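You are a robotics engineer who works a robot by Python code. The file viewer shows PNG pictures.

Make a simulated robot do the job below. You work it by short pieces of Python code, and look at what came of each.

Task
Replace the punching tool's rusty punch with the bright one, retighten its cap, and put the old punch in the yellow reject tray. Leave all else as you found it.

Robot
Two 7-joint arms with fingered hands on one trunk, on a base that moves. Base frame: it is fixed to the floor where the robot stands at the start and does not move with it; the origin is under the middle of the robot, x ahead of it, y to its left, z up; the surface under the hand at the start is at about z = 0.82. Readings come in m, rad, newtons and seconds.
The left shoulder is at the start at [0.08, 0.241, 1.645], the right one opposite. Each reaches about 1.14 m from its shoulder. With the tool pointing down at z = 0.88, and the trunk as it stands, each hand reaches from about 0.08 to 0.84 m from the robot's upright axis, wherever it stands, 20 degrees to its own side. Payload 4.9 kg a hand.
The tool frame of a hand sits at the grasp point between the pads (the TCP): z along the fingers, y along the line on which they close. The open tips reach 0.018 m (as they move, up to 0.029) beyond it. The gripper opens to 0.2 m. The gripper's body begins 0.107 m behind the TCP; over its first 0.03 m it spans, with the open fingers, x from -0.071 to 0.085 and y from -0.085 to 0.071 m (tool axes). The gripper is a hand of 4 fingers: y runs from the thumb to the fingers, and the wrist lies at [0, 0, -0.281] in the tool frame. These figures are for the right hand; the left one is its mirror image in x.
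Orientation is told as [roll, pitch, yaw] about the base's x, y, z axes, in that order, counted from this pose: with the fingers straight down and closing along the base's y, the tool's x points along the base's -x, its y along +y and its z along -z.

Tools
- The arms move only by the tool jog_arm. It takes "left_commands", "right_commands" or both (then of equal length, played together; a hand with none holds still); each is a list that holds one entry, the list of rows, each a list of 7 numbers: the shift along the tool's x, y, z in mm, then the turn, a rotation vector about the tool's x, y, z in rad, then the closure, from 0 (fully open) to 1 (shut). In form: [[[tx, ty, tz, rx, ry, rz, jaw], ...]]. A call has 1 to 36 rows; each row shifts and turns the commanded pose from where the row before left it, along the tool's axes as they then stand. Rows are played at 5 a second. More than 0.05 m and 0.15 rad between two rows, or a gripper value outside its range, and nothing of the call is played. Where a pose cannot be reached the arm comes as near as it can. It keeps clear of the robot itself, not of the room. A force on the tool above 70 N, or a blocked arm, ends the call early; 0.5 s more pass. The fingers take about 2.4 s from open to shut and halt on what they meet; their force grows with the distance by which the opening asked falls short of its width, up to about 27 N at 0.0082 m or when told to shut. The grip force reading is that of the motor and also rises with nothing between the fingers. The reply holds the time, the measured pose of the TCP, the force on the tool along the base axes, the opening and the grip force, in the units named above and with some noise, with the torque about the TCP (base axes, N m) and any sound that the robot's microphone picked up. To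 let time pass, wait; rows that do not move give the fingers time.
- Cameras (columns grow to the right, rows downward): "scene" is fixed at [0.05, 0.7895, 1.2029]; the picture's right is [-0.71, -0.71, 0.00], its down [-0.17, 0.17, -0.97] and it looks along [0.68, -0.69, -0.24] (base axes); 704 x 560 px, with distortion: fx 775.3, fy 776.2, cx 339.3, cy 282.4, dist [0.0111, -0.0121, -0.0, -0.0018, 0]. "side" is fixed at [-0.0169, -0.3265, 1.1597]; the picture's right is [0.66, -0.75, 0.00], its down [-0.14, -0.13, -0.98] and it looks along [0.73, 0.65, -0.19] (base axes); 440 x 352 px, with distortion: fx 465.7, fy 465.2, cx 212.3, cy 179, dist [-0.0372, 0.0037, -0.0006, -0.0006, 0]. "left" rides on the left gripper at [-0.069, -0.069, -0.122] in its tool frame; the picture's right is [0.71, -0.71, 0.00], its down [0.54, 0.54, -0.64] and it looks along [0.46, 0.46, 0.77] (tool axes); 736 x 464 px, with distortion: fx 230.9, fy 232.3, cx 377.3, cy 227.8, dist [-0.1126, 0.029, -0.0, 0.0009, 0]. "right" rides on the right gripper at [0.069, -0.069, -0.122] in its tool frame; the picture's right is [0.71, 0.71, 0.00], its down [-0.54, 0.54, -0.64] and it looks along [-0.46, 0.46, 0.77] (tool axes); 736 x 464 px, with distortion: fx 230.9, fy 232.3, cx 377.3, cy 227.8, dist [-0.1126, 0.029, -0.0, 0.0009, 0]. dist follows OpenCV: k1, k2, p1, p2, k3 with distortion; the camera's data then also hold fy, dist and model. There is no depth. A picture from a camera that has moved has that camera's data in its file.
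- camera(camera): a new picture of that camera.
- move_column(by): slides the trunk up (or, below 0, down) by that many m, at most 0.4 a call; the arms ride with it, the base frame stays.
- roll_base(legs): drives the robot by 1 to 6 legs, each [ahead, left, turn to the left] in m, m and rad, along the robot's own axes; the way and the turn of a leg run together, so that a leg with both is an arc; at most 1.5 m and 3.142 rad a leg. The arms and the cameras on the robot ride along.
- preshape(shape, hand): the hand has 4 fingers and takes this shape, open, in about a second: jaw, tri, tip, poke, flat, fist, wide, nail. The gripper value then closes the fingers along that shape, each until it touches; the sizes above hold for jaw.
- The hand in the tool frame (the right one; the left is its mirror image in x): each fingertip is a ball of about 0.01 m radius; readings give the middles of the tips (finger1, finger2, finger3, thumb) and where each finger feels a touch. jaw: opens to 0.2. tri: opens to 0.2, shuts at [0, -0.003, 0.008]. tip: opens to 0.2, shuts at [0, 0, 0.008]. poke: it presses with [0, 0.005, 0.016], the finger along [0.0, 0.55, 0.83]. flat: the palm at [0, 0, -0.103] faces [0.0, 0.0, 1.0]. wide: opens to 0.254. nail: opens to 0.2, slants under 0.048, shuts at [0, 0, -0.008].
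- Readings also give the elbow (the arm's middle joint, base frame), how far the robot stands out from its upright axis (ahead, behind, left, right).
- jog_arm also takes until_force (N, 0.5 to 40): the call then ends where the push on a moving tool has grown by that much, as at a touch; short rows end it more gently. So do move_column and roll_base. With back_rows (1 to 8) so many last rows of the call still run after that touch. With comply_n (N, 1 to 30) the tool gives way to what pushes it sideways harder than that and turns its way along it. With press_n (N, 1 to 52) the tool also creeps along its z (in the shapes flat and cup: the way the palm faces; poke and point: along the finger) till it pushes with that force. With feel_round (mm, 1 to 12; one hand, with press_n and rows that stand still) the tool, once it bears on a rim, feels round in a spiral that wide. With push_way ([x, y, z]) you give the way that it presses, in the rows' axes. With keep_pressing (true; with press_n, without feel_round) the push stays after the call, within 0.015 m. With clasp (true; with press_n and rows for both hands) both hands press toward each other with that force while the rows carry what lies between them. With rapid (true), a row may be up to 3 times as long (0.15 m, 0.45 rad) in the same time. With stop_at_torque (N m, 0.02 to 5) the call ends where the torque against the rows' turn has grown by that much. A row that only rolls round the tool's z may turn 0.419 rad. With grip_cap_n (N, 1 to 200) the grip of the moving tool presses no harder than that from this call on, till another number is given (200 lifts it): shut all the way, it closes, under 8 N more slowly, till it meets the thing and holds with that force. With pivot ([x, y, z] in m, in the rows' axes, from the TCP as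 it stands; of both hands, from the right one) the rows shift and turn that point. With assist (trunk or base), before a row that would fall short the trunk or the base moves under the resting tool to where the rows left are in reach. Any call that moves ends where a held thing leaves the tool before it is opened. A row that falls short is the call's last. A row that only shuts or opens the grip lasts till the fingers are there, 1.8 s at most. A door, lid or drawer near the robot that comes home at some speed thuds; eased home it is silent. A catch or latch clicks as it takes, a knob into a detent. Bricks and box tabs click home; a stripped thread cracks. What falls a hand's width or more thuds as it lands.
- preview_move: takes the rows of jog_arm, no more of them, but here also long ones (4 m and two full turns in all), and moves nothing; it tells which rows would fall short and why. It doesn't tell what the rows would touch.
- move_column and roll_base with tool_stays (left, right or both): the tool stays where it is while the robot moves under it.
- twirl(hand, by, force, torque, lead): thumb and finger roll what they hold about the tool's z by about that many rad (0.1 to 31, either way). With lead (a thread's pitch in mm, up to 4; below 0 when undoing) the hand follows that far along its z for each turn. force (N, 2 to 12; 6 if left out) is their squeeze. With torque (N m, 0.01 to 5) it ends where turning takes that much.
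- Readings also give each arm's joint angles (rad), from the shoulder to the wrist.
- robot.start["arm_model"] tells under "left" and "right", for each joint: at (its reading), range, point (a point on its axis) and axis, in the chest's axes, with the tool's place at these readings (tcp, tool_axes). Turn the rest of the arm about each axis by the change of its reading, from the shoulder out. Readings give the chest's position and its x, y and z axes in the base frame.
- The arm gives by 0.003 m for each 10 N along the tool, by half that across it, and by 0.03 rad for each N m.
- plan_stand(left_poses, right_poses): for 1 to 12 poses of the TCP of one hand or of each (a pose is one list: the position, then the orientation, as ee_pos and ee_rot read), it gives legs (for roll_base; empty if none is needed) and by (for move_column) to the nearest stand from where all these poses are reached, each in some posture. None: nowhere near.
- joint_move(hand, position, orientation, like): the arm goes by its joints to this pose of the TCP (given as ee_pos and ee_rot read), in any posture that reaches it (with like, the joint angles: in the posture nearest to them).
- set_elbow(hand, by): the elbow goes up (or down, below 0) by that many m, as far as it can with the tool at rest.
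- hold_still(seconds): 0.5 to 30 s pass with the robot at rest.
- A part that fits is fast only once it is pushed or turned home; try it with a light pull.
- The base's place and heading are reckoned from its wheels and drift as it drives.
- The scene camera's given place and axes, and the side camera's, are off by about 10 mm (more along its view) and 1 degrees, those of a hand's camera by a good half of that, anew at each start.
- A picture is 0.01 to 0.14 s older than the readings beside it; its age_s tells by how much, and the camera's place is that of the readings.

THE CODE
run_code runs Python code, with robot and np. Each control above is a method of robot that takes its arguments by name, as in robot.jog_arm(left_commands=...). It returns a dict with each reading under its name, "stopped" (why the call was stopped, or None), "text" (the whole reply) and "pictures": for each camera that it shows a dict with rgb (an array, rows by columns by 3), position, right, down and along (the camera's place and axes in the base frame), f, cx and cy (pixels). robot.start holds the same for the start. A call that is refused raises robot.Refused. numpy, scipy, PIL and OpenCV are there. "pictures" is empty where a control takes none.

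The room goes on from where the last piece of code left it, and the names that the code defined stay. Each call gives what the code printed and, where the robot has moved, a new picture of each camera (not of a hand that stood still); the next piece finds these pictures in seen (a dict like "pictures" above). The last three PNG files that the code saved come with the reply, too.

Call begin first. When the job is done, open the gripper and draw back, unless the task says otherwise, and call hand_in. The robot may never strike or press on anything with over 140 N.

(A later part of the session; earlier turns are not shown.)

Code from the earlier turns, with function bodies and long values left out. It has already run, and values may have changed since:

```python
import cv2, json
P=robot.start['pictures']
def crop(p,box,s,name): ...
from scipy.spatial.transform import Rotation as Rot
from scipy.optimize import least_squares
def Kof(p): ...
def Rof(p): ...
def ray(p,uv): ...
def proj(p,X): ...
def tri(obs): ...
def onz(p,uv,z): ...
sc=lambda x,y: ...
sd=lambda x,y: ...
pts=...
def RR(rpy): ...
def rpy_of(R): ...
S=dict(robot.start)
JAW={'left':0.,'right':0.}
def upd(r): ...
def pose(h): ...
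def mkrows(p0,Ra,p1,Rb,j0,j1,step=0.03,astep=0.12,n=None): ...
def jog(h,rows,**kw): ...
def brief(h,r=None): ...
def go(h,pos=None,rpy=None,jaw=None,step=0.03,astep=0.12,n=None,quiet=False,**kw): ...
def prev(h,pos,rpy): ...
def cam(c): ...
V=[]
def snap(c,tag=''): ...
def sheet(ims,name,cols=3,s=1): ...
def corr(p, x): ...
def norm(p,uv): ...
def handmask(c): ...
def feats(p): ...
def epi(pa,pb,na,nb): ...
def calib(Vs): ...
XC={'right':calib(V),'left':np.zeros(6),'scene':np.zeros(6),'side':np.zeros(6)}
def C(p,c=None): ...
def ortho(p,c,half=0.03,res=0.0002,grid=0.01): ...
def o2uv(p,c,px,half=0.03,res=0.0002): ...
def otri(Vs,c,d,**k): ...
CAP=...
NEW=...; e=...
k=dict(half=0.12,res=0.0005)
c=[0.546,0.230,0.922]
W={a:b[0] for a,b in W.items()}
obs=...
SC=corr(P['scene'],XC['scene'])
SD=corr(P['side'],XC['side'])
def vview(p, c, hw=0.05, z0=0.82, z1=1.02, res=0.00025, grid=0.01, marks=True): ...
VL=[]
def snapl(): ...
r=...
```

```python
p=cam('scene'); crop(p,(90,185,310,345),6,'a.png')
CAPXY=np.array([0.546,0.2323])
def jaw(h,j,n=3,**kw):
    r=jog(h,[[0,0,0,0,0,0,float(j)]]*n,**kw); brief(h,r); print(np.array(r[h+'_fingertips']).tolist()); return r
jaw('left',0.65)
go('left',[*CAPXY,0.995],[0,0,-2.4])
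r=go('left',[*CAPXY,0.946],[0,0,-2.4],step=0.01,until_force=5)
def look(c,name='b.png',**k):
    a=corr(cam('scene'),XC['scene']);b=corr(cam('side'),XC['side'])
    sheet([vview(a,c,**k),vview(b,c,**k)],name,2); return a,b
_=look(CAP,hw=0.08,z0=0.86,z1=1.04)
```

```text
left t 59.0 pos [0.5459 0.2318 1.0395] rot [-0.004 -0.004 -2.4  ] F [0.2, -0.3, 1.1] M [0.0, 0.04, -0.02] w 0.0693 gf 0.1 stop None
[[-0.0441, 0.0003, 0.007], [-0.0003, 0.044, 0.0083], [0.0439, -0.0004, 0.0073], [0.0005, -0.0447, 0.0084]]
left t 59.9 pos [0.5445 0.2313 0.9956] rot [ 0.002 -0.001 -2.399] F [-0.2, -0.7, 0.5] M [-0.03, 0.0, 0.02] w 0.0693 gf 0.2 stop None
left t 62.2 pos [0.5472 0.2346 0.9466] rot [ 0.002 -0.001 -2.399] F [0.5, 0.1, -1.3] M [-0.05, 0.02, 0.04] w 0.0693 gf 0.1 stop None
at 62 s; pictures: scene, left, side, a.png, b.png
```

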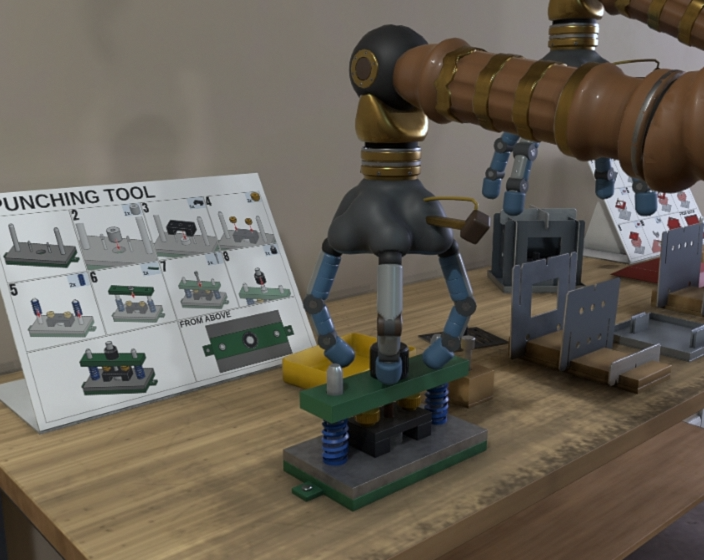

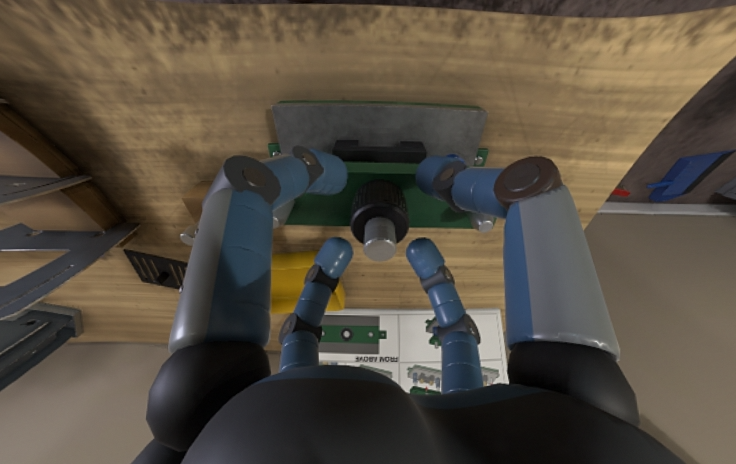

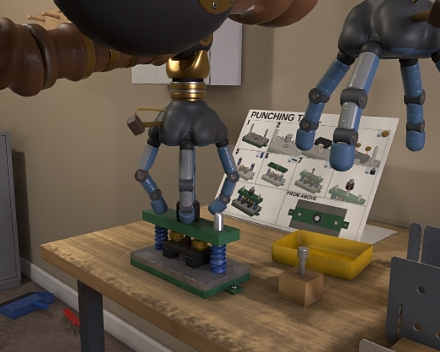

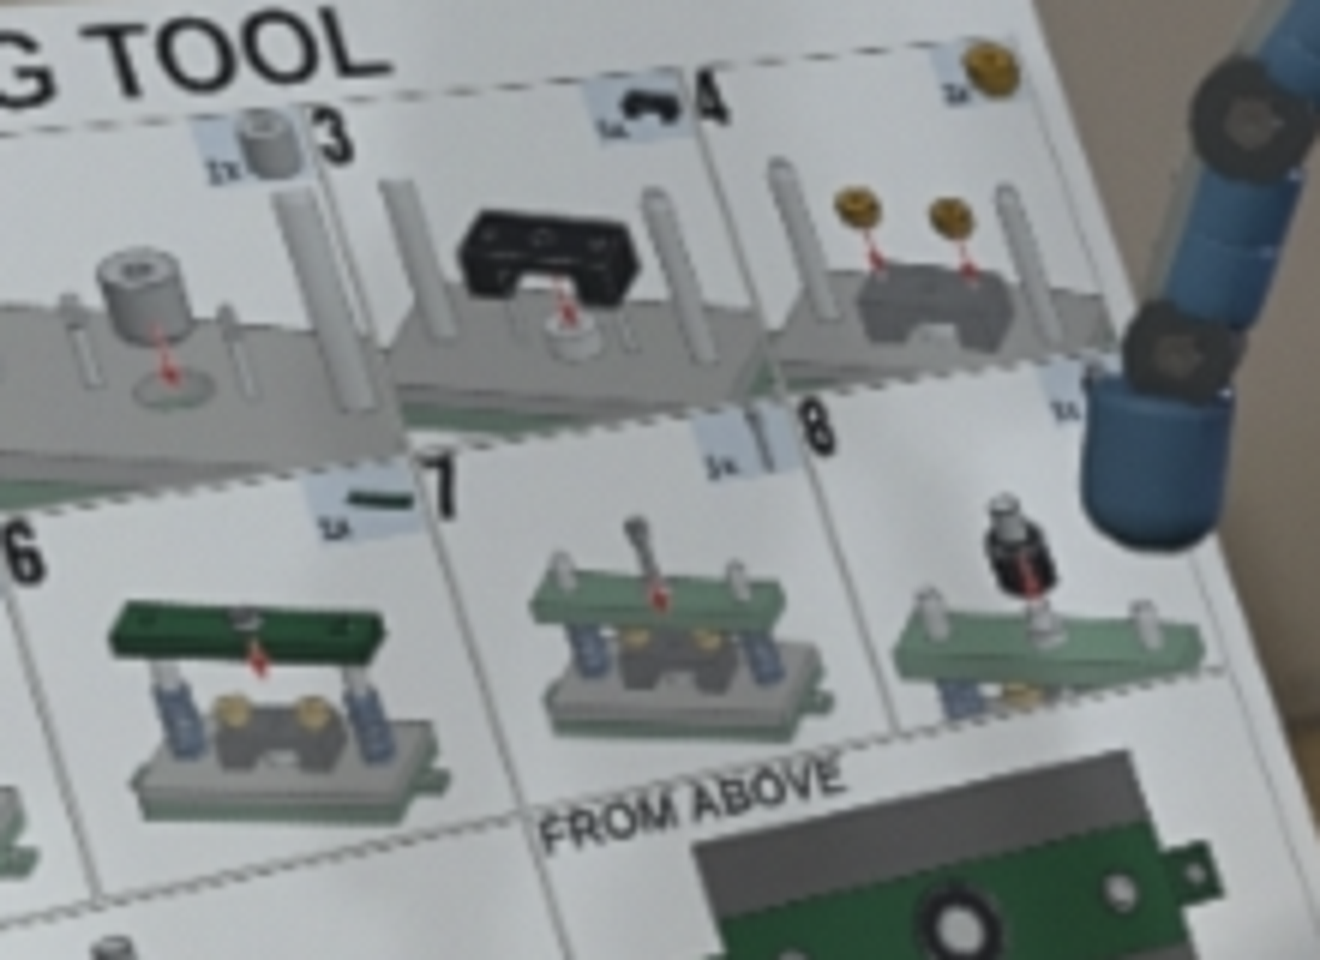

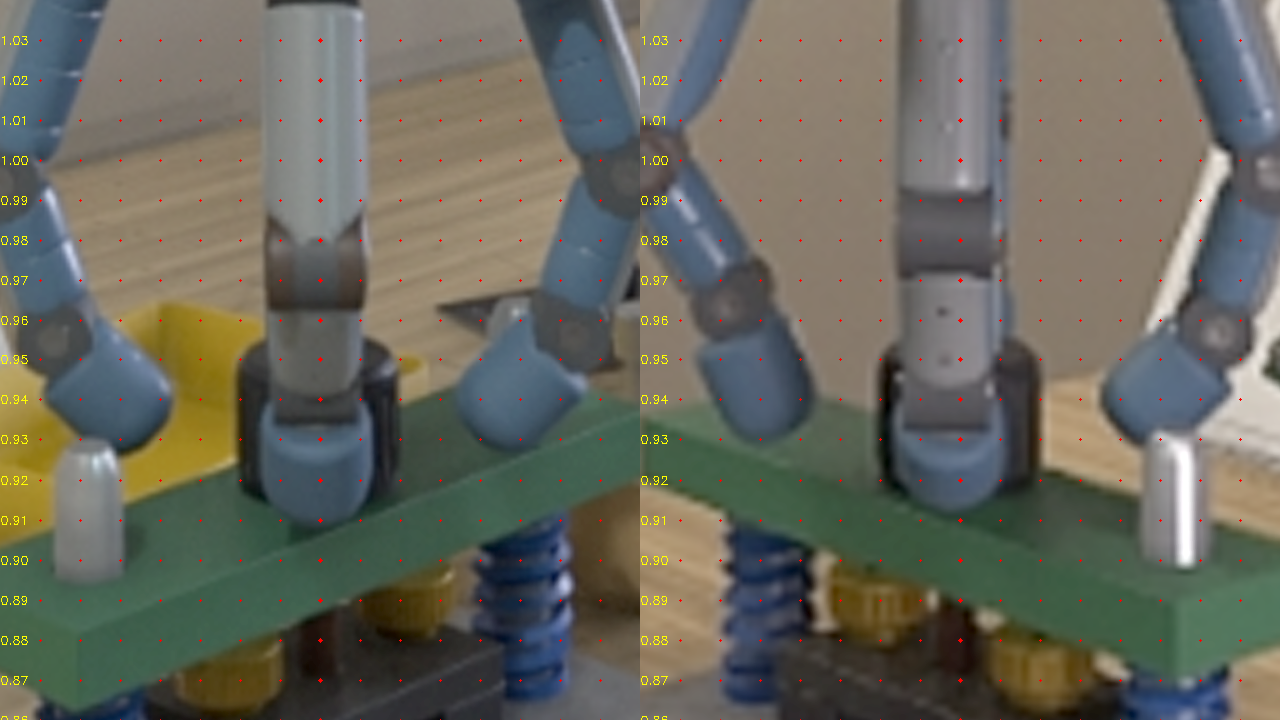

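```python
def fine(h,pos,rpy,tol=0.0005,it=5,gain=0.7,atol=0.004,**kw):
    for i in range(it):
        p0,Ra=pose(h); Rb=RR(rpy) if np.ndim(rpy)==1 else rpy
        e=np.array(pos)-p0; rv=Rot.from_matrix(Ra.T@Rb).as_rotvec()
        if np.abs(e).max()<tol and np.linalg.norm(rv)<atol: break
        r=jog(h,[[*map(float,Ra.T@e*1000*gain),*map(float,rv*gain),JAW[h]]],**kw)
        if r['stopped']: print('stopped',r['stopped']); break
    brief(h)
def tipsw(h):
    p,R=pose(h); return p+np.array(S[h+'_fingertips'])@R.T
def circ(T):
    A=np.c_[2*T[:,:2],np.ones(len(T))]; s=np.linalg.lstsq(A,(T[:,:2]**2).sum(1),rcond=None)[0]
    return s[:2],np.sqrt(s[2]+s[:2]@s[:2])
fine('left',[*CAPXY,0.9455],[0,0,-2.4])
jaw('left',0.75,n=2)
r=jaw('left',1.0,n=5,grip_cap_n=8)
print(r['text']); print(circ(tipsw('left')))
_=look(CAP,hw=0.08,z0=0.86,z1=1.04)
```

```text
left t 64.8 pos [0.5455 0.232  0.9463] rot [ 0.    -0.001 -2.401] F [0.1, 0.1, 0.2] M [0.02, -0.02, 0.01] w 0.0693 gf 0.1 stop None
left t 66.3 pos [0.5453 0.2319 0.9463] rot [ 0.    -0.003 -2.401] F [0.0, 0.1, 0.0] M [-0.01, 0.04, 0.0] w 0.0498 gf 0.0 stop None
[[-0.0348, 0.0004, 0.0082], [0.0002, 0.0357, 0.0077], [0.036, -0.0002, 0.0082], [0.0001, -0.0339, 0.0078]]
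left t 67.9 pos [0.5453 0.2323 0.9462] rot [-0.001 -0.001 -2.401] F [0.1, 1.3, -0.1] M [0.08, 0.0, 0.05] w 0.0331 gf 5.5 stop None
[[-0.0267, 0.0001, 0.0074], [0.0007, 0.0257, 0.0081], [0.0273, 0.0007, 0.0092], [-0.0001, -0.027, 0.0082]]
clock: 67.9
left_ee_pos: [0.5453, 0.2323, 0.9462]
left_ee_rot: [-0.001, -0.001, -2.401]
left_contact_force: [0.1, 1.3, -0.1]
left_mean force: [0.32, 0.48, 0.3]
left_moment: [0.08, 0.0, 0.05]
left_grip_width: 0.0331
left_grip_force: 5.5
left_shape: jaw
left_fingertips: [[-0.0267, 0.0001, 0.0074], [0.0007, 0.0257, 0.0081], [0.0273, 0.0007, 0.0092], [-0.0001, -0.027, 0.0082]]
left_touch: [[-0.0177, 0.0003, 0.0081], [-0.0001, 0.0187, 0.0075], [0.0201, 0.0004, 0.0085], [0.0001, -0.02, 0.0077]]
left_joint angles: [-0.127, 0.017, 0.108, 1.728, 0.0, -1.742, -0.81]
left_elbow: [0.1308, 0.2385, 1.1991]
right_ee_pos: [0.5496, -0.1027, 1.08]
right_ee_rot: [0.002, 0.0, -0.003]
right_contact_force: [-0.9, 0.5, 0.4]
right_mean force: [-0.19, 0.09, -0.13]
right_moment: [-0.01, -0.02, 0.0]
right_grip_width: 0.1999
right_grip_force: 0.0
right_shape: jaw
right_fingertips: [[0.1086, -0.0001, 0.0074], [-0.0002, 0.1088, 0.0077], [-0.1092, -0.0002, 0.008], [0.0, -0.1108, 0.0075]]
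right_joint angles: [-1.279, 0.278, 1.157, 1.92, -0.279, -2.014, -1.555]
right_elbow: [0.1576, -0.1183, 1.2203]
left joints allow a turn about the tool's z of: [2.094, -3.84]
trunk travel left (down, up): [-0.662, 0.178]
robot x, y, heading: [0.0, 0.0006, 0.005]
stands out: [0.67, 0.3, 0.33, 0.337]
chest position: [0.0056, 0.0017, 1.6443]
chest axes: [[1.0, 0.0, -0.003], [0.0, 1.0, -0.0007], [0.003, 0.0007, 1.0]]
(array([0.5451, 0.233 ]), np.float64(0.02668894373463175))
at 68 s; pictures: scene, left, side, b.png
```

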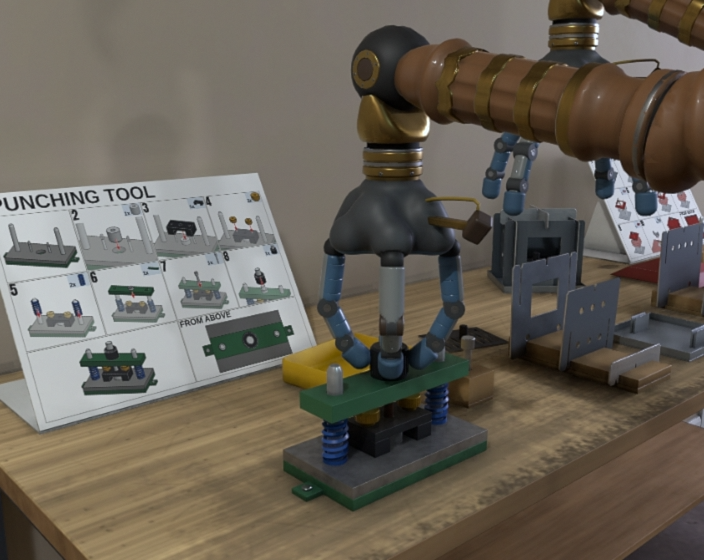

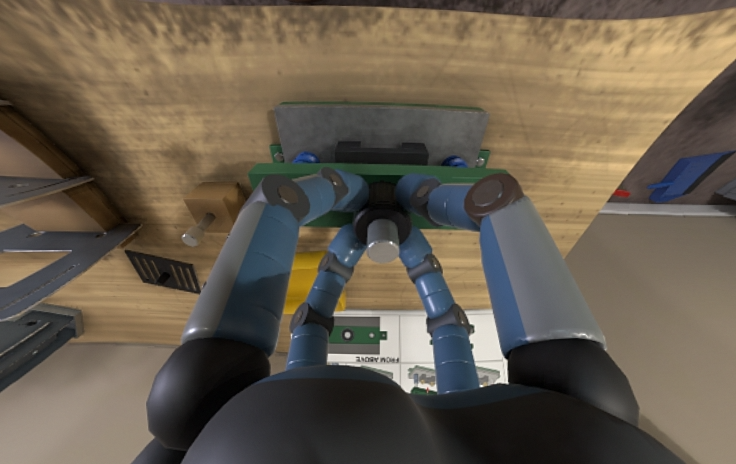

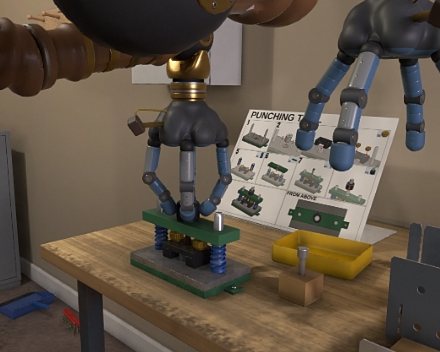

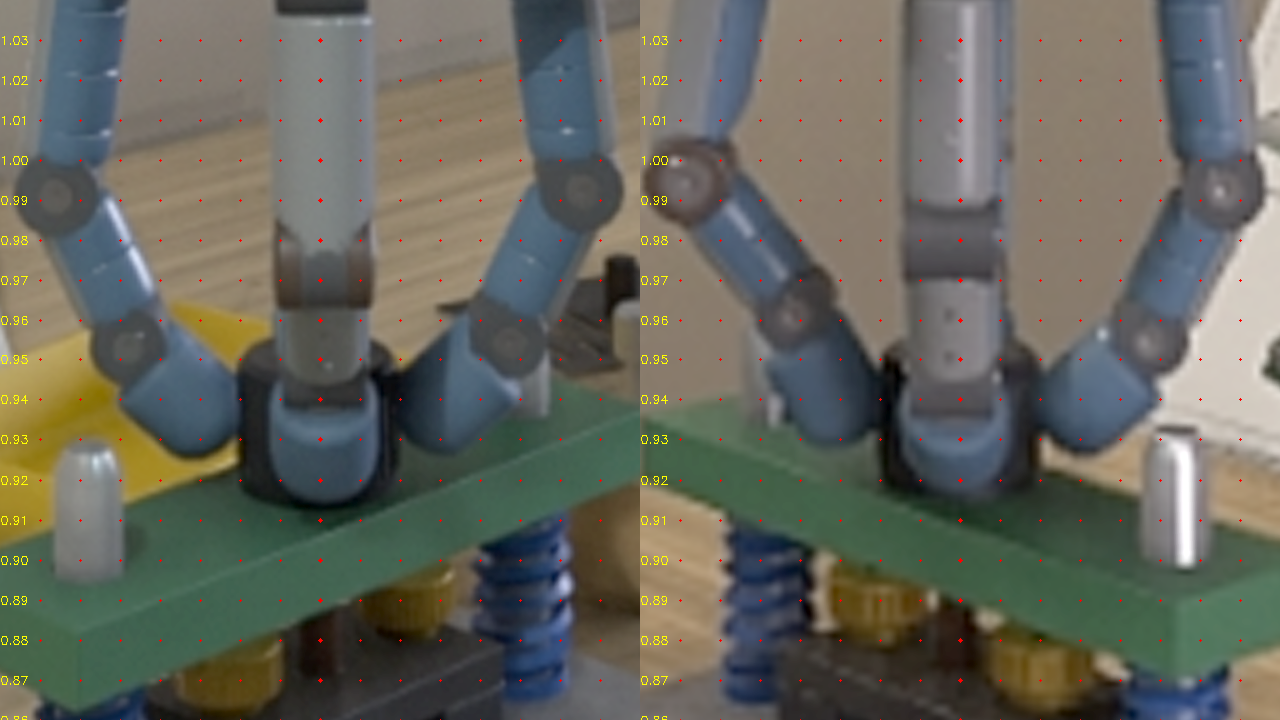

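```python
r=jaw('left',1.0,n=3,grip_cap_n=200)
def turn(h,ang,n,pitch=0.,**kw):
    # ang about tool z (positive = clockwise from above); pitch in mm per turn
    r=jog(h,[[0,0,pitch*ang/n/2/np.pi,0,0,ang/n,JAW[h]]]*n,**kw); brief(h,r)
    extra=[l for l in r['text'].split('\n') if any(w in l.lower() for w in('sound','heard','click','thud','crack','stop','slip','short'))]
    if extra: print(extra)
    return r
for i in range(5):
    r=turn('left',-0.08,2)
    if r['stopped']: break
print(np.array(S['left_fingertips']))
```

```text
left t 68.6 pos [0.5456 0.2315 0.9458] rot [-0.001 -0.001 -2.401] F [-0.8, 1.9, 0.9] M [0.02, -0.03, 0.06] w 0.0327 gf 19.2 stop None
[[-0.025, -0.0002, 0.0089], [0.0007, 0.0257, 0.0081], [0.0263, 0.0011, 0.0095], [-0.0003, -0.0256, 0.0076]]
left t 69.5 pos [0.5457 0.2315 0.9456] rot [-0.001 -0.001 -2.328] F [1.3, 2.5, -0.7] M [0.03, -0.05, -0.14] w 0.0327 gf 27.1 stop None
left t 70.2 pos [0.5459 0.2318 0.9455] rot [-0.002 -0.003 -2.257] F [0.3, 3.0, 0.0] M [0.01, 0.0, -0.37] w 0.0329 gf 26.5 stop None
left t 71.0 pos [0.5458 0.2317 0.9455] rot [ 0.    -0.001 -2.174] F [-0.1, 2.3, 0.8] M [-0.01, -0.01, -0.32] w 0.0329 gf 27.2 stop None
left t 71.9 pos [0.5456 0.2313 0.9456] rot [ 0.001 -0.004 -2.092] F [1.1, 2.8, -0.4] M [0.03, -0.02, -0.2] w 0.0329 gf 27.1 stop None
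left t 72.8 pos [0.5456 0.231  0.9456] rot [ 0.    -0.001 -2.014] F [-1.8, -0.1, 0.4] M [0.04, -0.04, -0.11] w 0.0329 gf 26.7 stop None
[[-0.0253  0.0021  0.0082]
 [ 0.0006  0.0258  0.0074]
 [ 0.0268  0.0004  0.0077]
 [-0.0003 -0.0256  0.0076]]
at 73 s; pictures: scene, left, side
```

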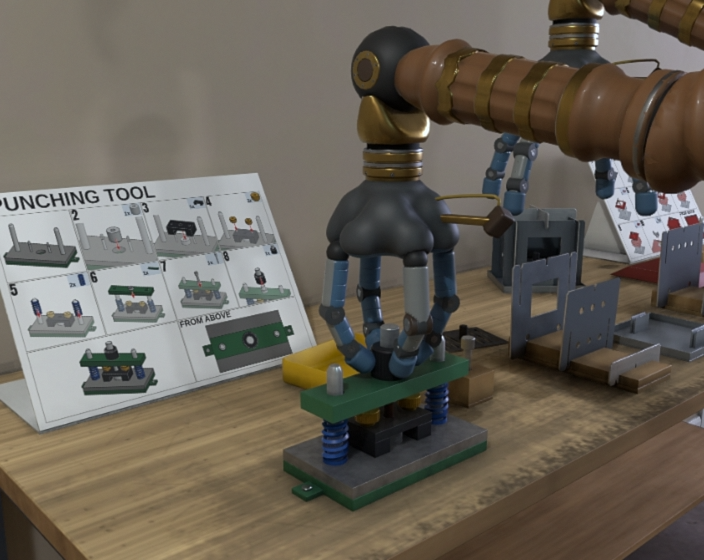

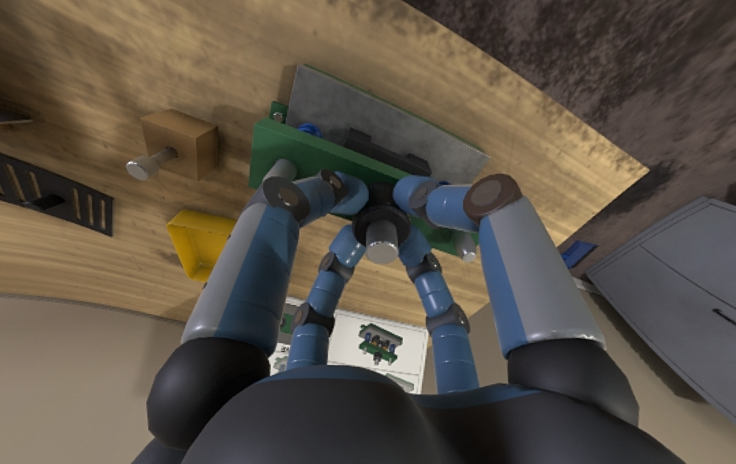

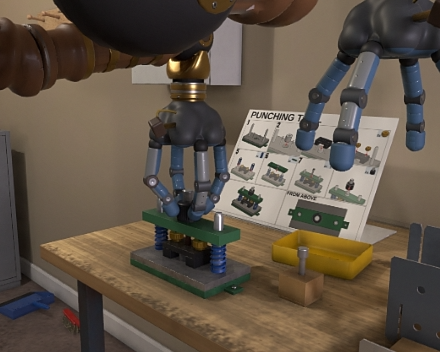

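```python
def still(h,s=0.6):
    r=upd(robot.hold_still(seconds=s)); print('   mean F',r.get(h+'_mean force'),'M',r[h+'_moment'],'pos',r[h+'_ee_pos']); return r
for i in range(8):
    r=turn('left',-0.4,4,pitch=2.0); still('left')
    if r['stopped'] or abs(S['left_mean force'][2])>8: break
print(S['left_joint angles'])
_=look(CAP,hw=0.1,z0=0.86,z1=1.02)
```

```text
left t 74.1 pos [0.5466 0.2315 0.9448] rot [ 0.     0.    -1.607] F [0.0, 0.3, 0.3] M [0.01, -0.03, -0.04] w 0.0331 gf 18.7 stop None
   mean F [-1.47, 0.39, 0.09] M [0.05, -0.03, 0.01] pos [0.5466, 0.2315, 0.9448]
left t 76.0 pos [0.5467 0.2317 0.9449] rot [ 0.003  0.    -1.203] F [-0.8, -0.1, 0.3] M [0.0, -0.05, -0.08] w 0.0331 gf 19.3 stop None
   mean F [-0.41, 0.27, 0.28] M [-0.02, -0.05, -0.03] pos [0.5467, 0.2317, 0.9449]
left t 77.9 pos [0.5466 0.2319 0.9449] rot [ 0.006 -0.002 -0.799] F [1.6, -1.1, -0.5] M [-0.04, -0.07, -0.05] w 0.0331 gf 20.0 stop None
   mean F [1.61, -1.14, 0.03] M [-0.06, -0.06, 0.0] pos [0.5466, 0.232, 0.945]
left t 79.8 pos [0.5465 0.232  0.9449] rot [ 0.005 -0.003 -0.407] F [2.6, 0.8, -0.3] M [0.0, -0.11, -0.04] w 0.0334 gf 26.8 stop None
   mean F [2.77, 0.49, -0.03] M [0.05, -0.12, -0.04] pos [0.5464, 0.2319, 0.9448]
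left t 81.7 pos [0.5464 0.2319 0.945 ] rot [ 0.003 -0.004 -0.006] F [1.6, 2.2, -0.1] M [0.12, -0.07, -0.06] w 0.0331 gf 27.1 stop None
   mean F [1.92, 1.83, 0.04] M [0.14, -0.09, -0.05] pos [0.5464, 0.2317, 0.9449]
left t 83.6 pos [0.5466 0.232  0.9451] rot [ 0.007 -0.004  0.398] F [0.8, 2.3, 1.2] M [0.13, -0.09, -0.05] w 0.033 gf 25.9 stop None
   mean F [0.86, 2.46, -0.63] M [0.09, -0.04, -0.02] pos [0.5466, 0.2319, 0.945]
left t 85.5 pos [0.546  0.2323 0.9458] rot [0.005 0.    0.797] F [1.2, 2.1, 0.6] M [0.16, -0.08, -0.04] w 0.0329 gf 26.8 stop None
   mean F [1.91, 2.53, -0.1] M [0.14, -0.07, -0.07] pos [0.546, 0.2322, 0.9458]
left t 87.4 pos [0.5459 0.2326 0.9459] rot [ 0.    -0.006  1.198] F [1.1, 3.1, -0.4] M [0.15, 0.02, 0.0] w 0.0333 gf 26.2 stop None
   mean F [1.67, 3.39, 0.22] M [0.18, 0.03, -0.05] pos [0.546, 0.2326, 0.9458]
[-0.155, 0.016, 0.133, 1.728, -0.009, -1.74, 2.787]
at 88 s; pictures: scene, left, side, b.png
```

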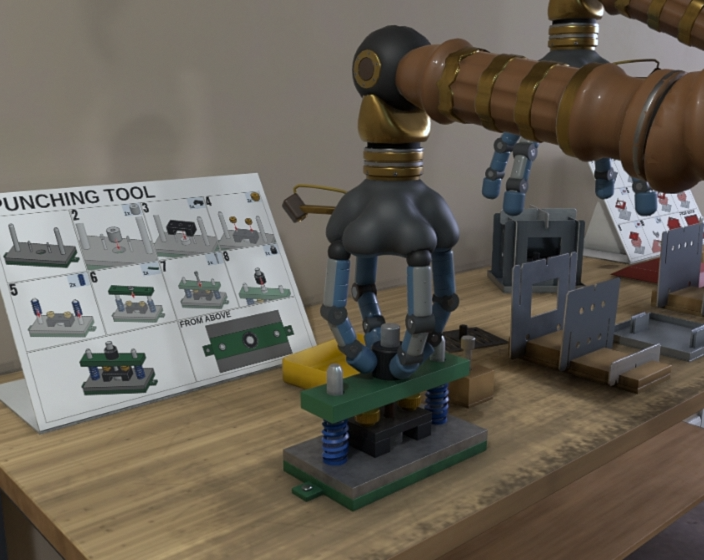

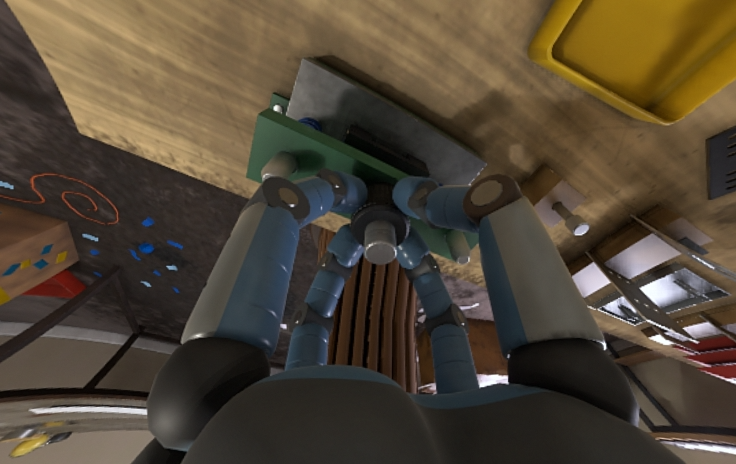

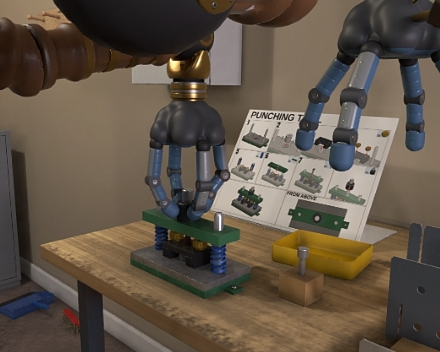

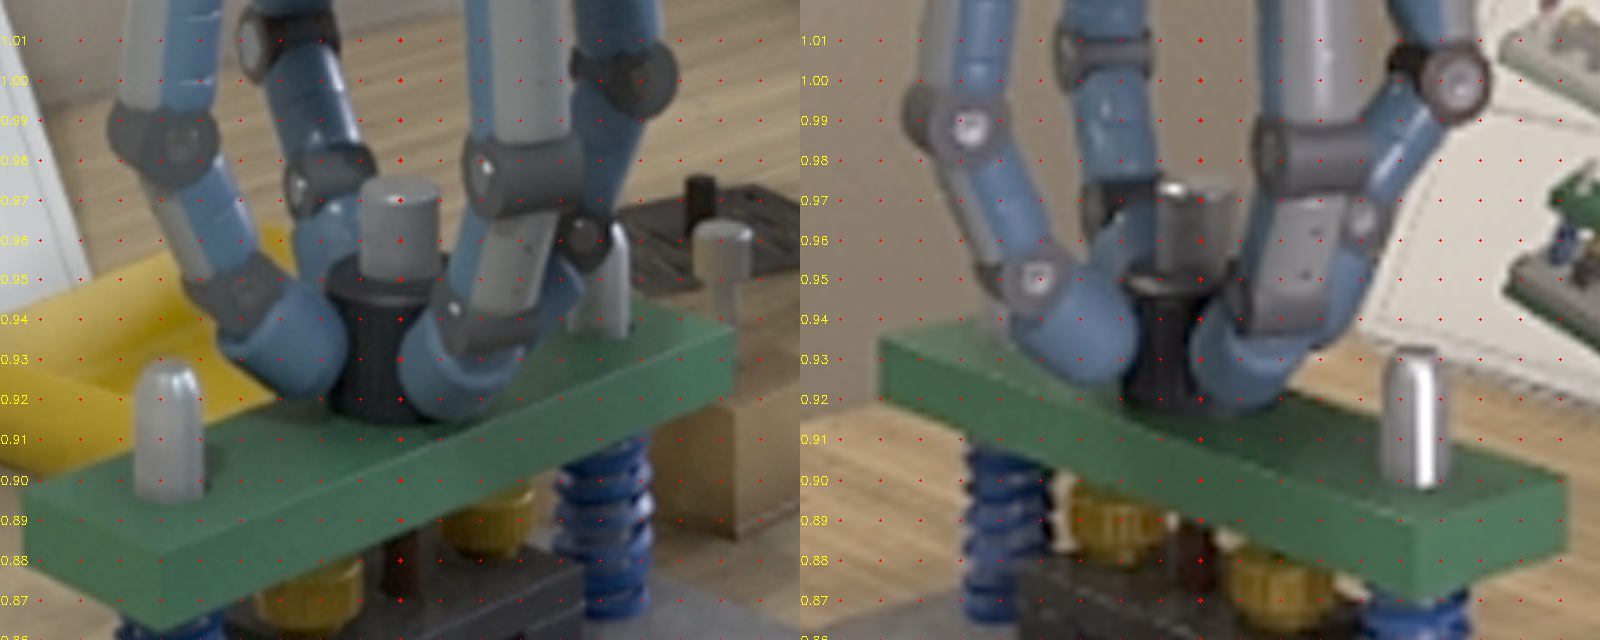

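```python
def back(h,ang,lift=10):
    jaw(h,0.75,n=2)
    n=int(np.ceil(abs(ang)/0.35))
    r=jog(h,[[0,0,-lift,0,0,0,JAW[h]]],until_force=8); 
    r=turn(h,ang,n,stop_at_torque=0.3)
    return r
r=back('left',5.2); print(S['left_joint angles'])
CAPXY=np.array([0.5457,0.2325])
if not r['stopped']:
    go('left',[*CAPXY,0.9465],[0,0,-4.0],until_force=5)
    fine('left',[*CAPXY,0.9465],[0,0,-4.0])
    r=jaw('left',1.0,n=5,grip_cap_n=12); print(circ(tipsw('left')),r.get('left_touch'))
```

```text
left t 89.4 pos [0.5468 0.2323 0.9453] rot [-0.001 -0.001  1.196] F [-0.8, 0.2, 0.7] M [-0.02, -0.05, -0.01] w 0.0509 gf 0.0 stop None
[[-0.0347, 0.0005, 0.0078], [0.0005, 0.0351, 0.0073], [0.034, 0.0009, 0.0082], [0.0006, -0.0349, 0.008]]
left t 93.7 pos [0.5467 0.2309 0.9564] rot [-0.002  0.     2.272] F [-0.3, -0.9, 0.3] M [0.01, 0.0, 0.01] w 0.0505 gf 0.1 stop None
[-0.065, 0.019, 0.042, 1.747, -0.003, -1.765, -2.417]
left t 94.5 pos [0.5468 0.2335 0.9475] rot [ 0.    -0.002  2.291] F [-0.5, -0.1, 0.4] M [0.02, -0.01, -0.01] w 0.0505 gf 0.0 stop None
left t 96.7 pos [0.5447 0.2326 0.9479] rot [-0.008  0.004  2.282] F [-0.8, -0.4, -0.1] M [0.0, -0.01, 0.0] w 0.0505 gf 0.0 stop None
left t 98.3 pos [0.5451 0.2325 0.9476] rot [-0.007  0.007  2.28 ] F [0.3, 0.5, 1.3] M [-0.02, -0.05, -0.01] w 0.0338 gf 8.5 stop None
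[[-0.0258, 0.0009, 0.0076], [-0.0006, 0.0261, 0.0092], [0.0268, 0.0, 0.0079], [-0.0001, -0.027, 0.0087]]
(array([0.5458, 0.2324]), np.float64(0.02644092349023715)) [[-0.0185, 0.001, 0.008], [-0.0004, 0.0191, 0.009], [0.02, 0.0009, 0.008], [0.0003, -0.0201, 0.0077]]
at 98 s; pictures: scene, left, side
```

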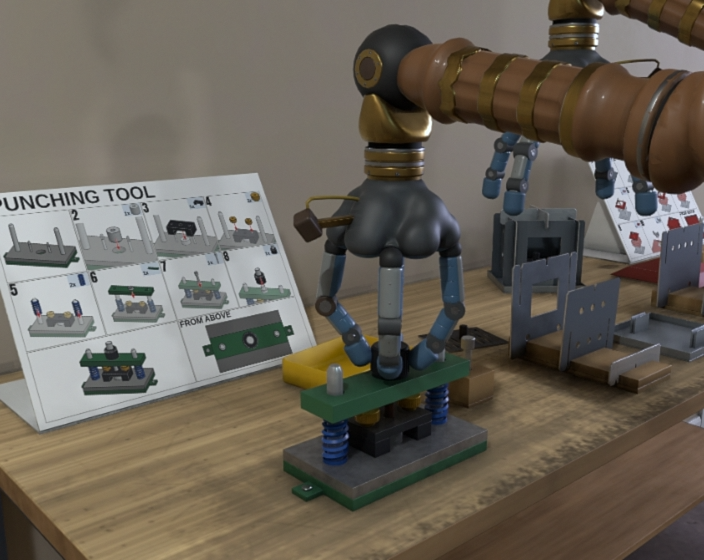

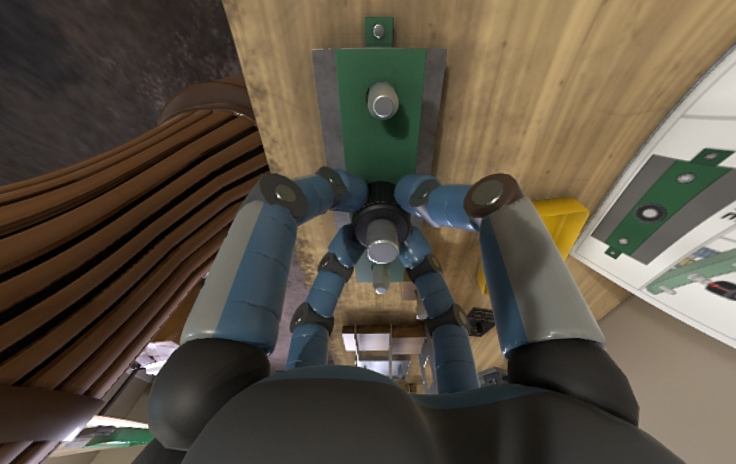

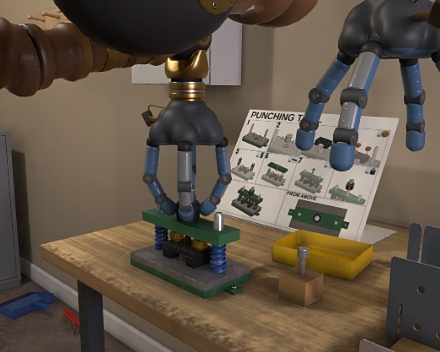

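```python
r=jaw('left',1.0,n=2,grip_cap_n=18)
for i in range(8):
    r=turn('left',-0.5,4,pitch=2.0); still('left')
    if r['stopped'] or abs(S['left_mean force'][2])>6: break
print(S['left_joint angles'])
_=look(CAP,hw=0.1,z0=0.86,z1=1.02)
```

```text
left t 98.8 pos [0.545  0.2325 0.9475] rot [-0.007  0.007  2.28 ] F [1.1, 0.7, -0.3] M [-0.06, -0.03, -0.05] w 0.0337 gf 12.4 stop None
[[-0.0258, 0.0009, 0.0076], [-0.0001, 0.0265, 0.0085], [0.0268, 0.0, 0.0079], [-0.0001, -0.027, 0.0087]]
left t 100.1 pos [0.5448 0.2325 0.9476] rot [-0.005  0.011  2.788] F [1.6, -1.3, 0.5] M [-0.01, -0.02, -0.04] w 0.0335 gf 16.2 stop None
   mean F [1.11, -1.9, -0.26] M [-0.04, -0.04, -0.04] pos [0.5448, 0.2326, 0.9474]
left t 101.9 pos [0.5449 0.2324 0.9475] rot [-0.005  0.007 -2.994] F [1.3, -2.1, -0.9] M [-0.02, -0.06, -0.05] w 0.0335 gf 17.9 stop None
   mean F [1.46, -2.31, 0.21] M [-0.02, -0.04, -0.05] pos [0.5448, 0.2325, 0.9474]
left t 103.6 pos [0.5449 0.2323 0.9475] rot [ 0.002  0.002 -2.498] F [1.9, -2.3, -0.2] M [0.02, -0.04, -0.02] w 0.0339 gf 17.6 stop None
   mean F [1.7, -2.06, -0.25] M [0.05, -0.07, -0.06] pos [0.5449, 0.2323, 0.9475]
left t 105.3 pos [0.5451 0.2322 0.9477] rot [ 0.003  0.007 -2.002] F [1.0, -3.0, 0.7] M [0.04, -0.02, -0.07] w 0.0339 gf 17.7 stop None
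   mean F [1.96, -2.14, -0.08] M [0.05, -0.01, -0.05] pos [0.5451, 0.2322, 0.9477]
left t 107.0 pos [0.5464 0.2311 0.9468] rot [ 0.011 -0.002 -1.498] F [2.1, -2.2, 0.0] M [0.04, 0.08, -0.02] w 0.0339 gf 17.9 stop None
   mean F [1.96, -2.25, 0.11] M [0.01, 0.01, -0.01] pos [0.5464, 0.2311, 0.9468]
left t 108.7 pos [0.5466 0.2313 0.9471] rot [ 0.004 -0.003 -1.001] F [2.8, -3.1, -0.2] M [-0.04, 0.05, -0.07] w 0.033 gf 17.5 stop None
   mean F [2.25, -3.1, -0.04] M [-0.05, 0.05, -0.04] pos [0.5466, 0.2314, 0.9471]
left t 110.4 pos [0.5466 0.2315 0.9471] rot [-0.001 -0.005 -0.497] F [3.3, -0.7, -0.3] M [0.01, -0.02, -0.06] w 0.034 gf 17.9 stop None
   mean F [3.85, -1.3, 0.1] M [0.01, -0.03, -0.04] pos [0.5466, 0.2315, 0.9471]
left t 112.1 pos [0.5458 0.2332 0.9466] rot [-0.002 -0.005  0.002] F [4.1, -1.4, -0.4] M [-0.04, -0.01, -0.03] w 0.0345 gf 18.1 stop None
   mean F [3.07, -1.14, -0.21] M [0.0, 0.02, -0.07] pos [0.5458, 0.2332, 0.9466]
[-0.082, 0.012, 0.066, 1.737, 0.0, -1.738, 1.588]
at 113 s; pictures: scene, left, side, b.png
```

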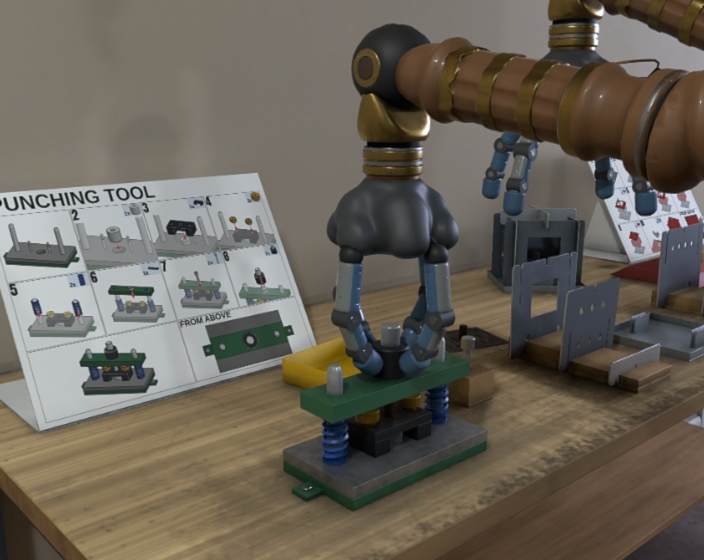

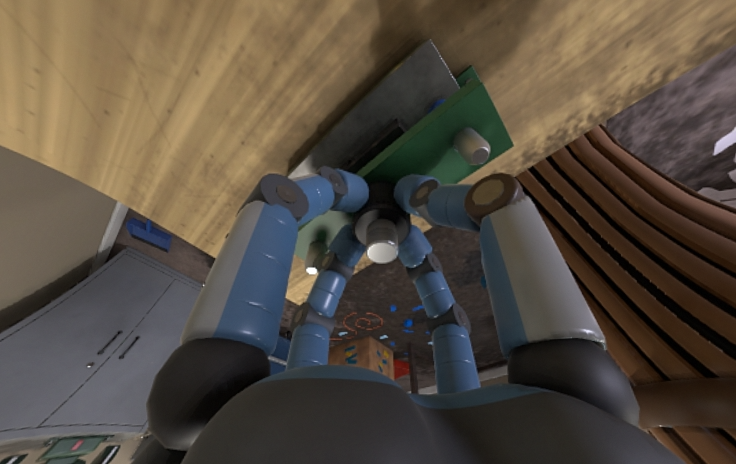

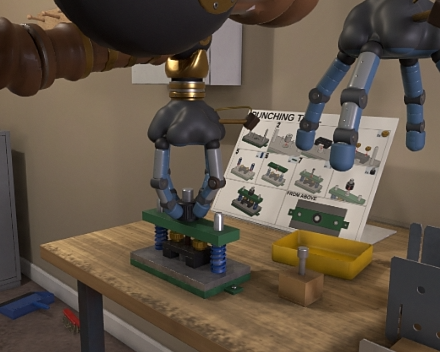

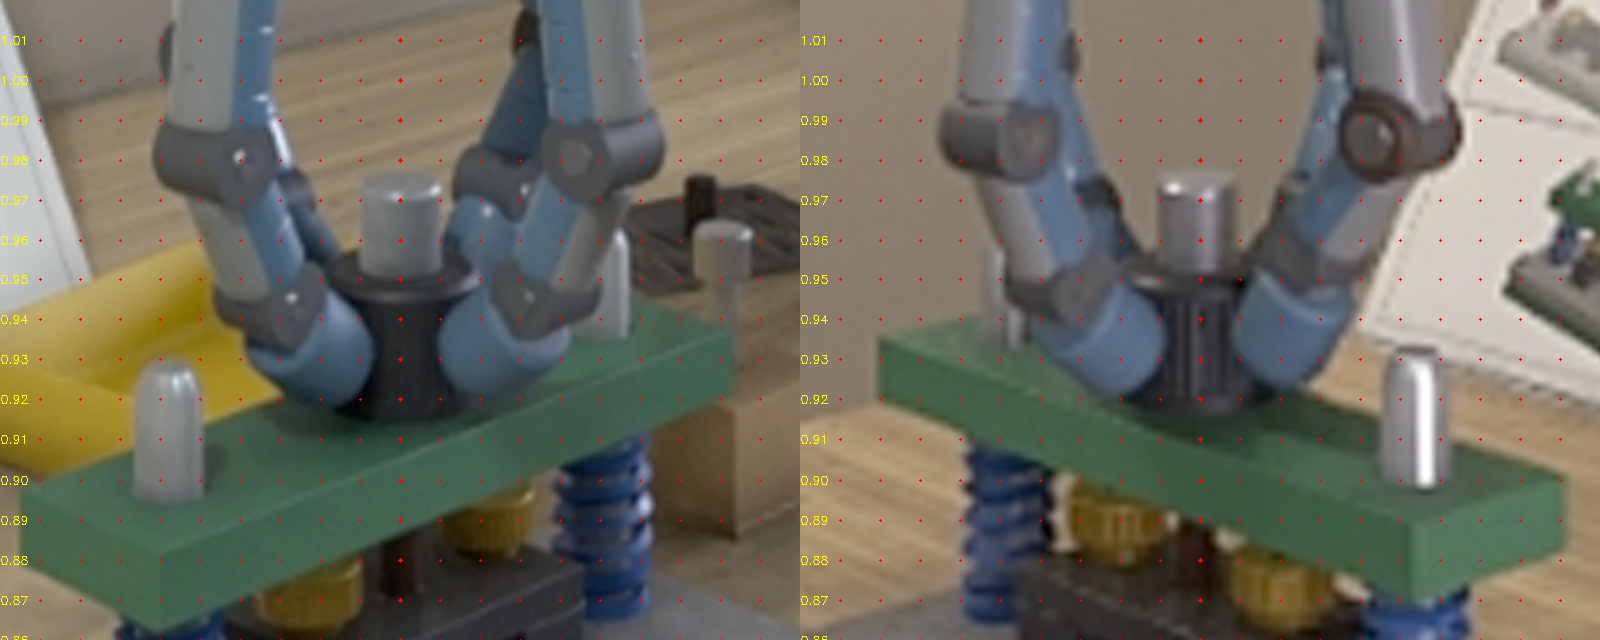

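```python
def shift(a,b,box,m=10):
    x0,y0,x1,y1=box; s=4
    f=lambda im:cv2.resize(im,None,fx=s,fy=s,interpolation=cv2.INTER_CUBIC).astype(np.float32)
    t=f(a[y0:y1,x0:x1]); w=f(b[y0-m:y1+m,x0-m:x1+m])
    r=cv2.matchTemplate(w,t,cv2.TM_CCOEFF_NORMED); _,v,_,l=cv2.minMaxLoc(r); return (l[0]/s-m,l[1]/s-m,round(v,2))
REF=P['scene']['rgb']
def plate(im=None):
    im=cam('scene')['rgb'] if im is None else im
    g=lambda a:np.repeat((np.clip((a[...,1].astype(float)-a[...,0])*4+100,0,255))[...,None],3,2).astype(np.uint8)
    print('   plate L',shift(g(REF),g(im),(294,396,345,428)),'R',shift(g(REF),g(im),(448,352,476,380)))
plate()
for i in range(4):
    r=jog('left',[[0,0,-1,0,0,0,1.]]); still('left'); plate()
    if S['left_mean force'][2]<-4: break
_=look(CAP,hw=0.1,z0=0.86,z1=1.02)
```

```text
plate L (0.5, 0.0, 1.0) R (0.5, 0.25, 0.99)
   mean F [3.62, -1.41, -2.41] M [-0.04, -0.01, -0.05] pos [0.5458, 0.2333, 0.9468]
   plate L (0.5, 0.0, 1.0) R (0.5, 0.0, 0.99)
   mean F [3.84, -1.58, -2.5] M [-0.03, -0.02, -0.07] pos [0.5458, 0.2333, 0.9468]
   plate L (0.5, 0.0, 1.0) R (0.5, 0.0, 0.99)
   mean F [4.21, -1.43, -4.45] M [-0.06, -0.06, -0.05] pos [0.5457, 0.2334, 0.947]
   plate L (0.25, -0.25, 1.0) R (0.25, 0.25, 0.99)
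at 115 s; pictures: scene, side, b.png
```

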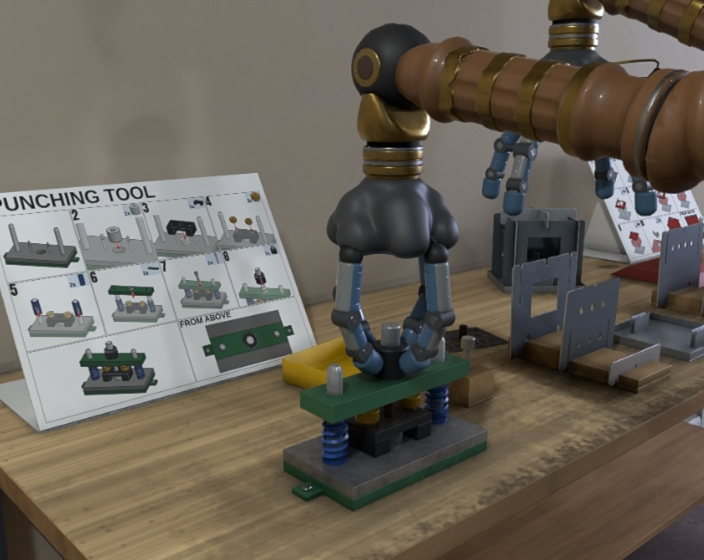

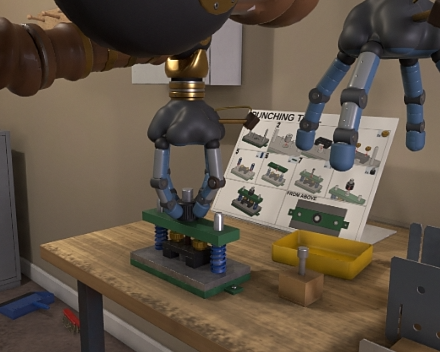

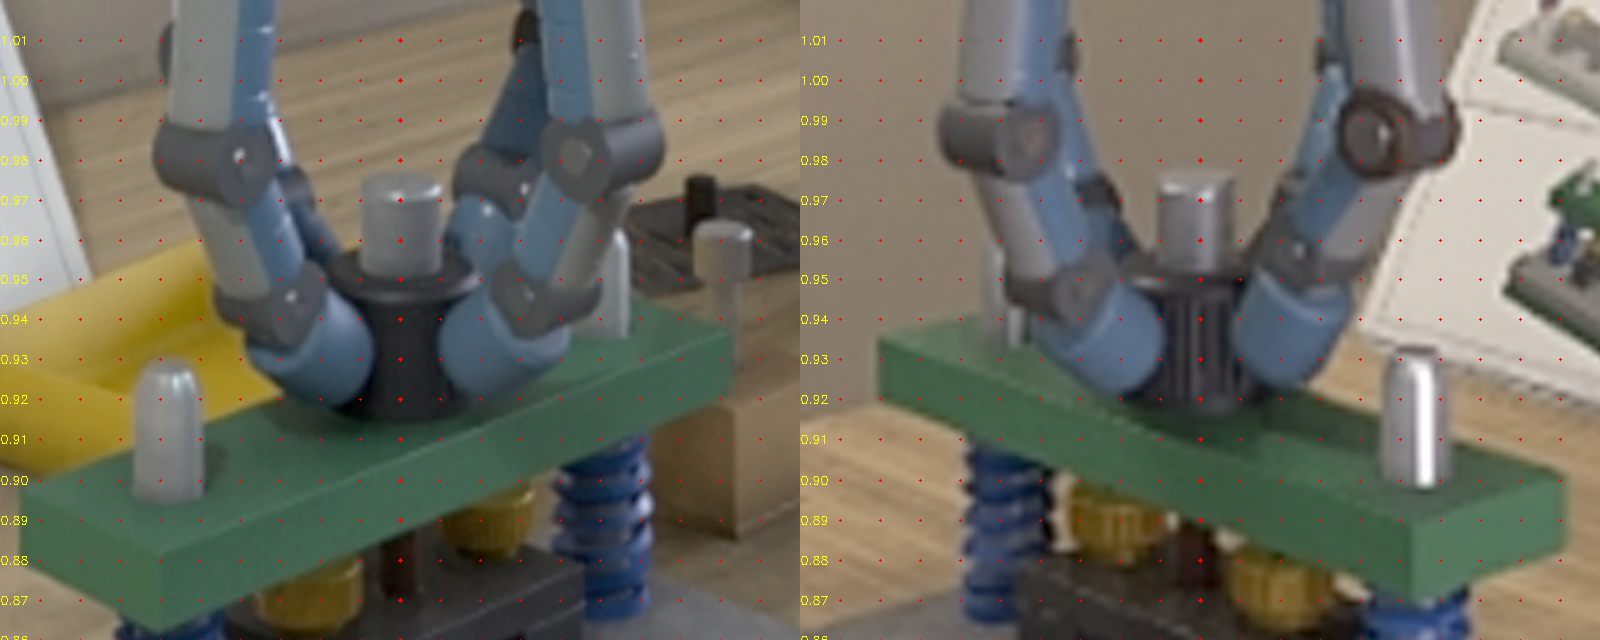

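```python
r=jog('left',[[0,0,1.5,0,0,0,1.]]); still('left')
for i in range(3):
    r=turn('left',-0.4,4,pitch=1.5); still('left')
    if r['stopped'] or abs(S['left_mean force'][2])>6: break
plate()
```

```text
mean F [4.31, -1.67, -3.06] M [-0.07, -0.02, -0.04] pos [0.5456, 0.2334, 0.9469]
left t 117.6 pos [0.5457 0.2335 0.9468] rot [-0.006 -0.002  0.4  ] F [2.4, 1.1, -1.9] M [-0.07, -0.06, -0.05] w 0.0338 gf 17.8 stop None
   mean F [2.29, 0.79, -1.96] M [-0.08, 0.0, -0.03] pos [0.5457, 0.2334, 0.9468]
left t 119.3 pos [0.5453 0.2333 0.947 ] rot [-0.009 -0.003  0.802] F [2.7, -0.3, -2.4] M [-0.03, 0.0, -0.03] w 0.0338 gf 18.4 stop None
   mean F [3.39, 0.67, -3.23] M [-0.07, -0.08, -0.02] pos [0.5453, 0.2334, 0.947]
left t 121.0 pos [0.5459 0.2338 0.9471] rot [-0.011  0.002  1.2  ] F [3.7, 1.3, -3.0] M [-0.03, -0.06, -0.06] w 0.0337 gf 18.2 stop None
   mean F [3.55, 0.73, -2.7] M [-0.04, -0.07, -0.05] pos [0.5459, 0.2338, 0.9471]
   plate L (0.5, 0.0, 1.0) R (0.75, 0.0, 0.99)
at 122 s; pictures: scene, left, side
```

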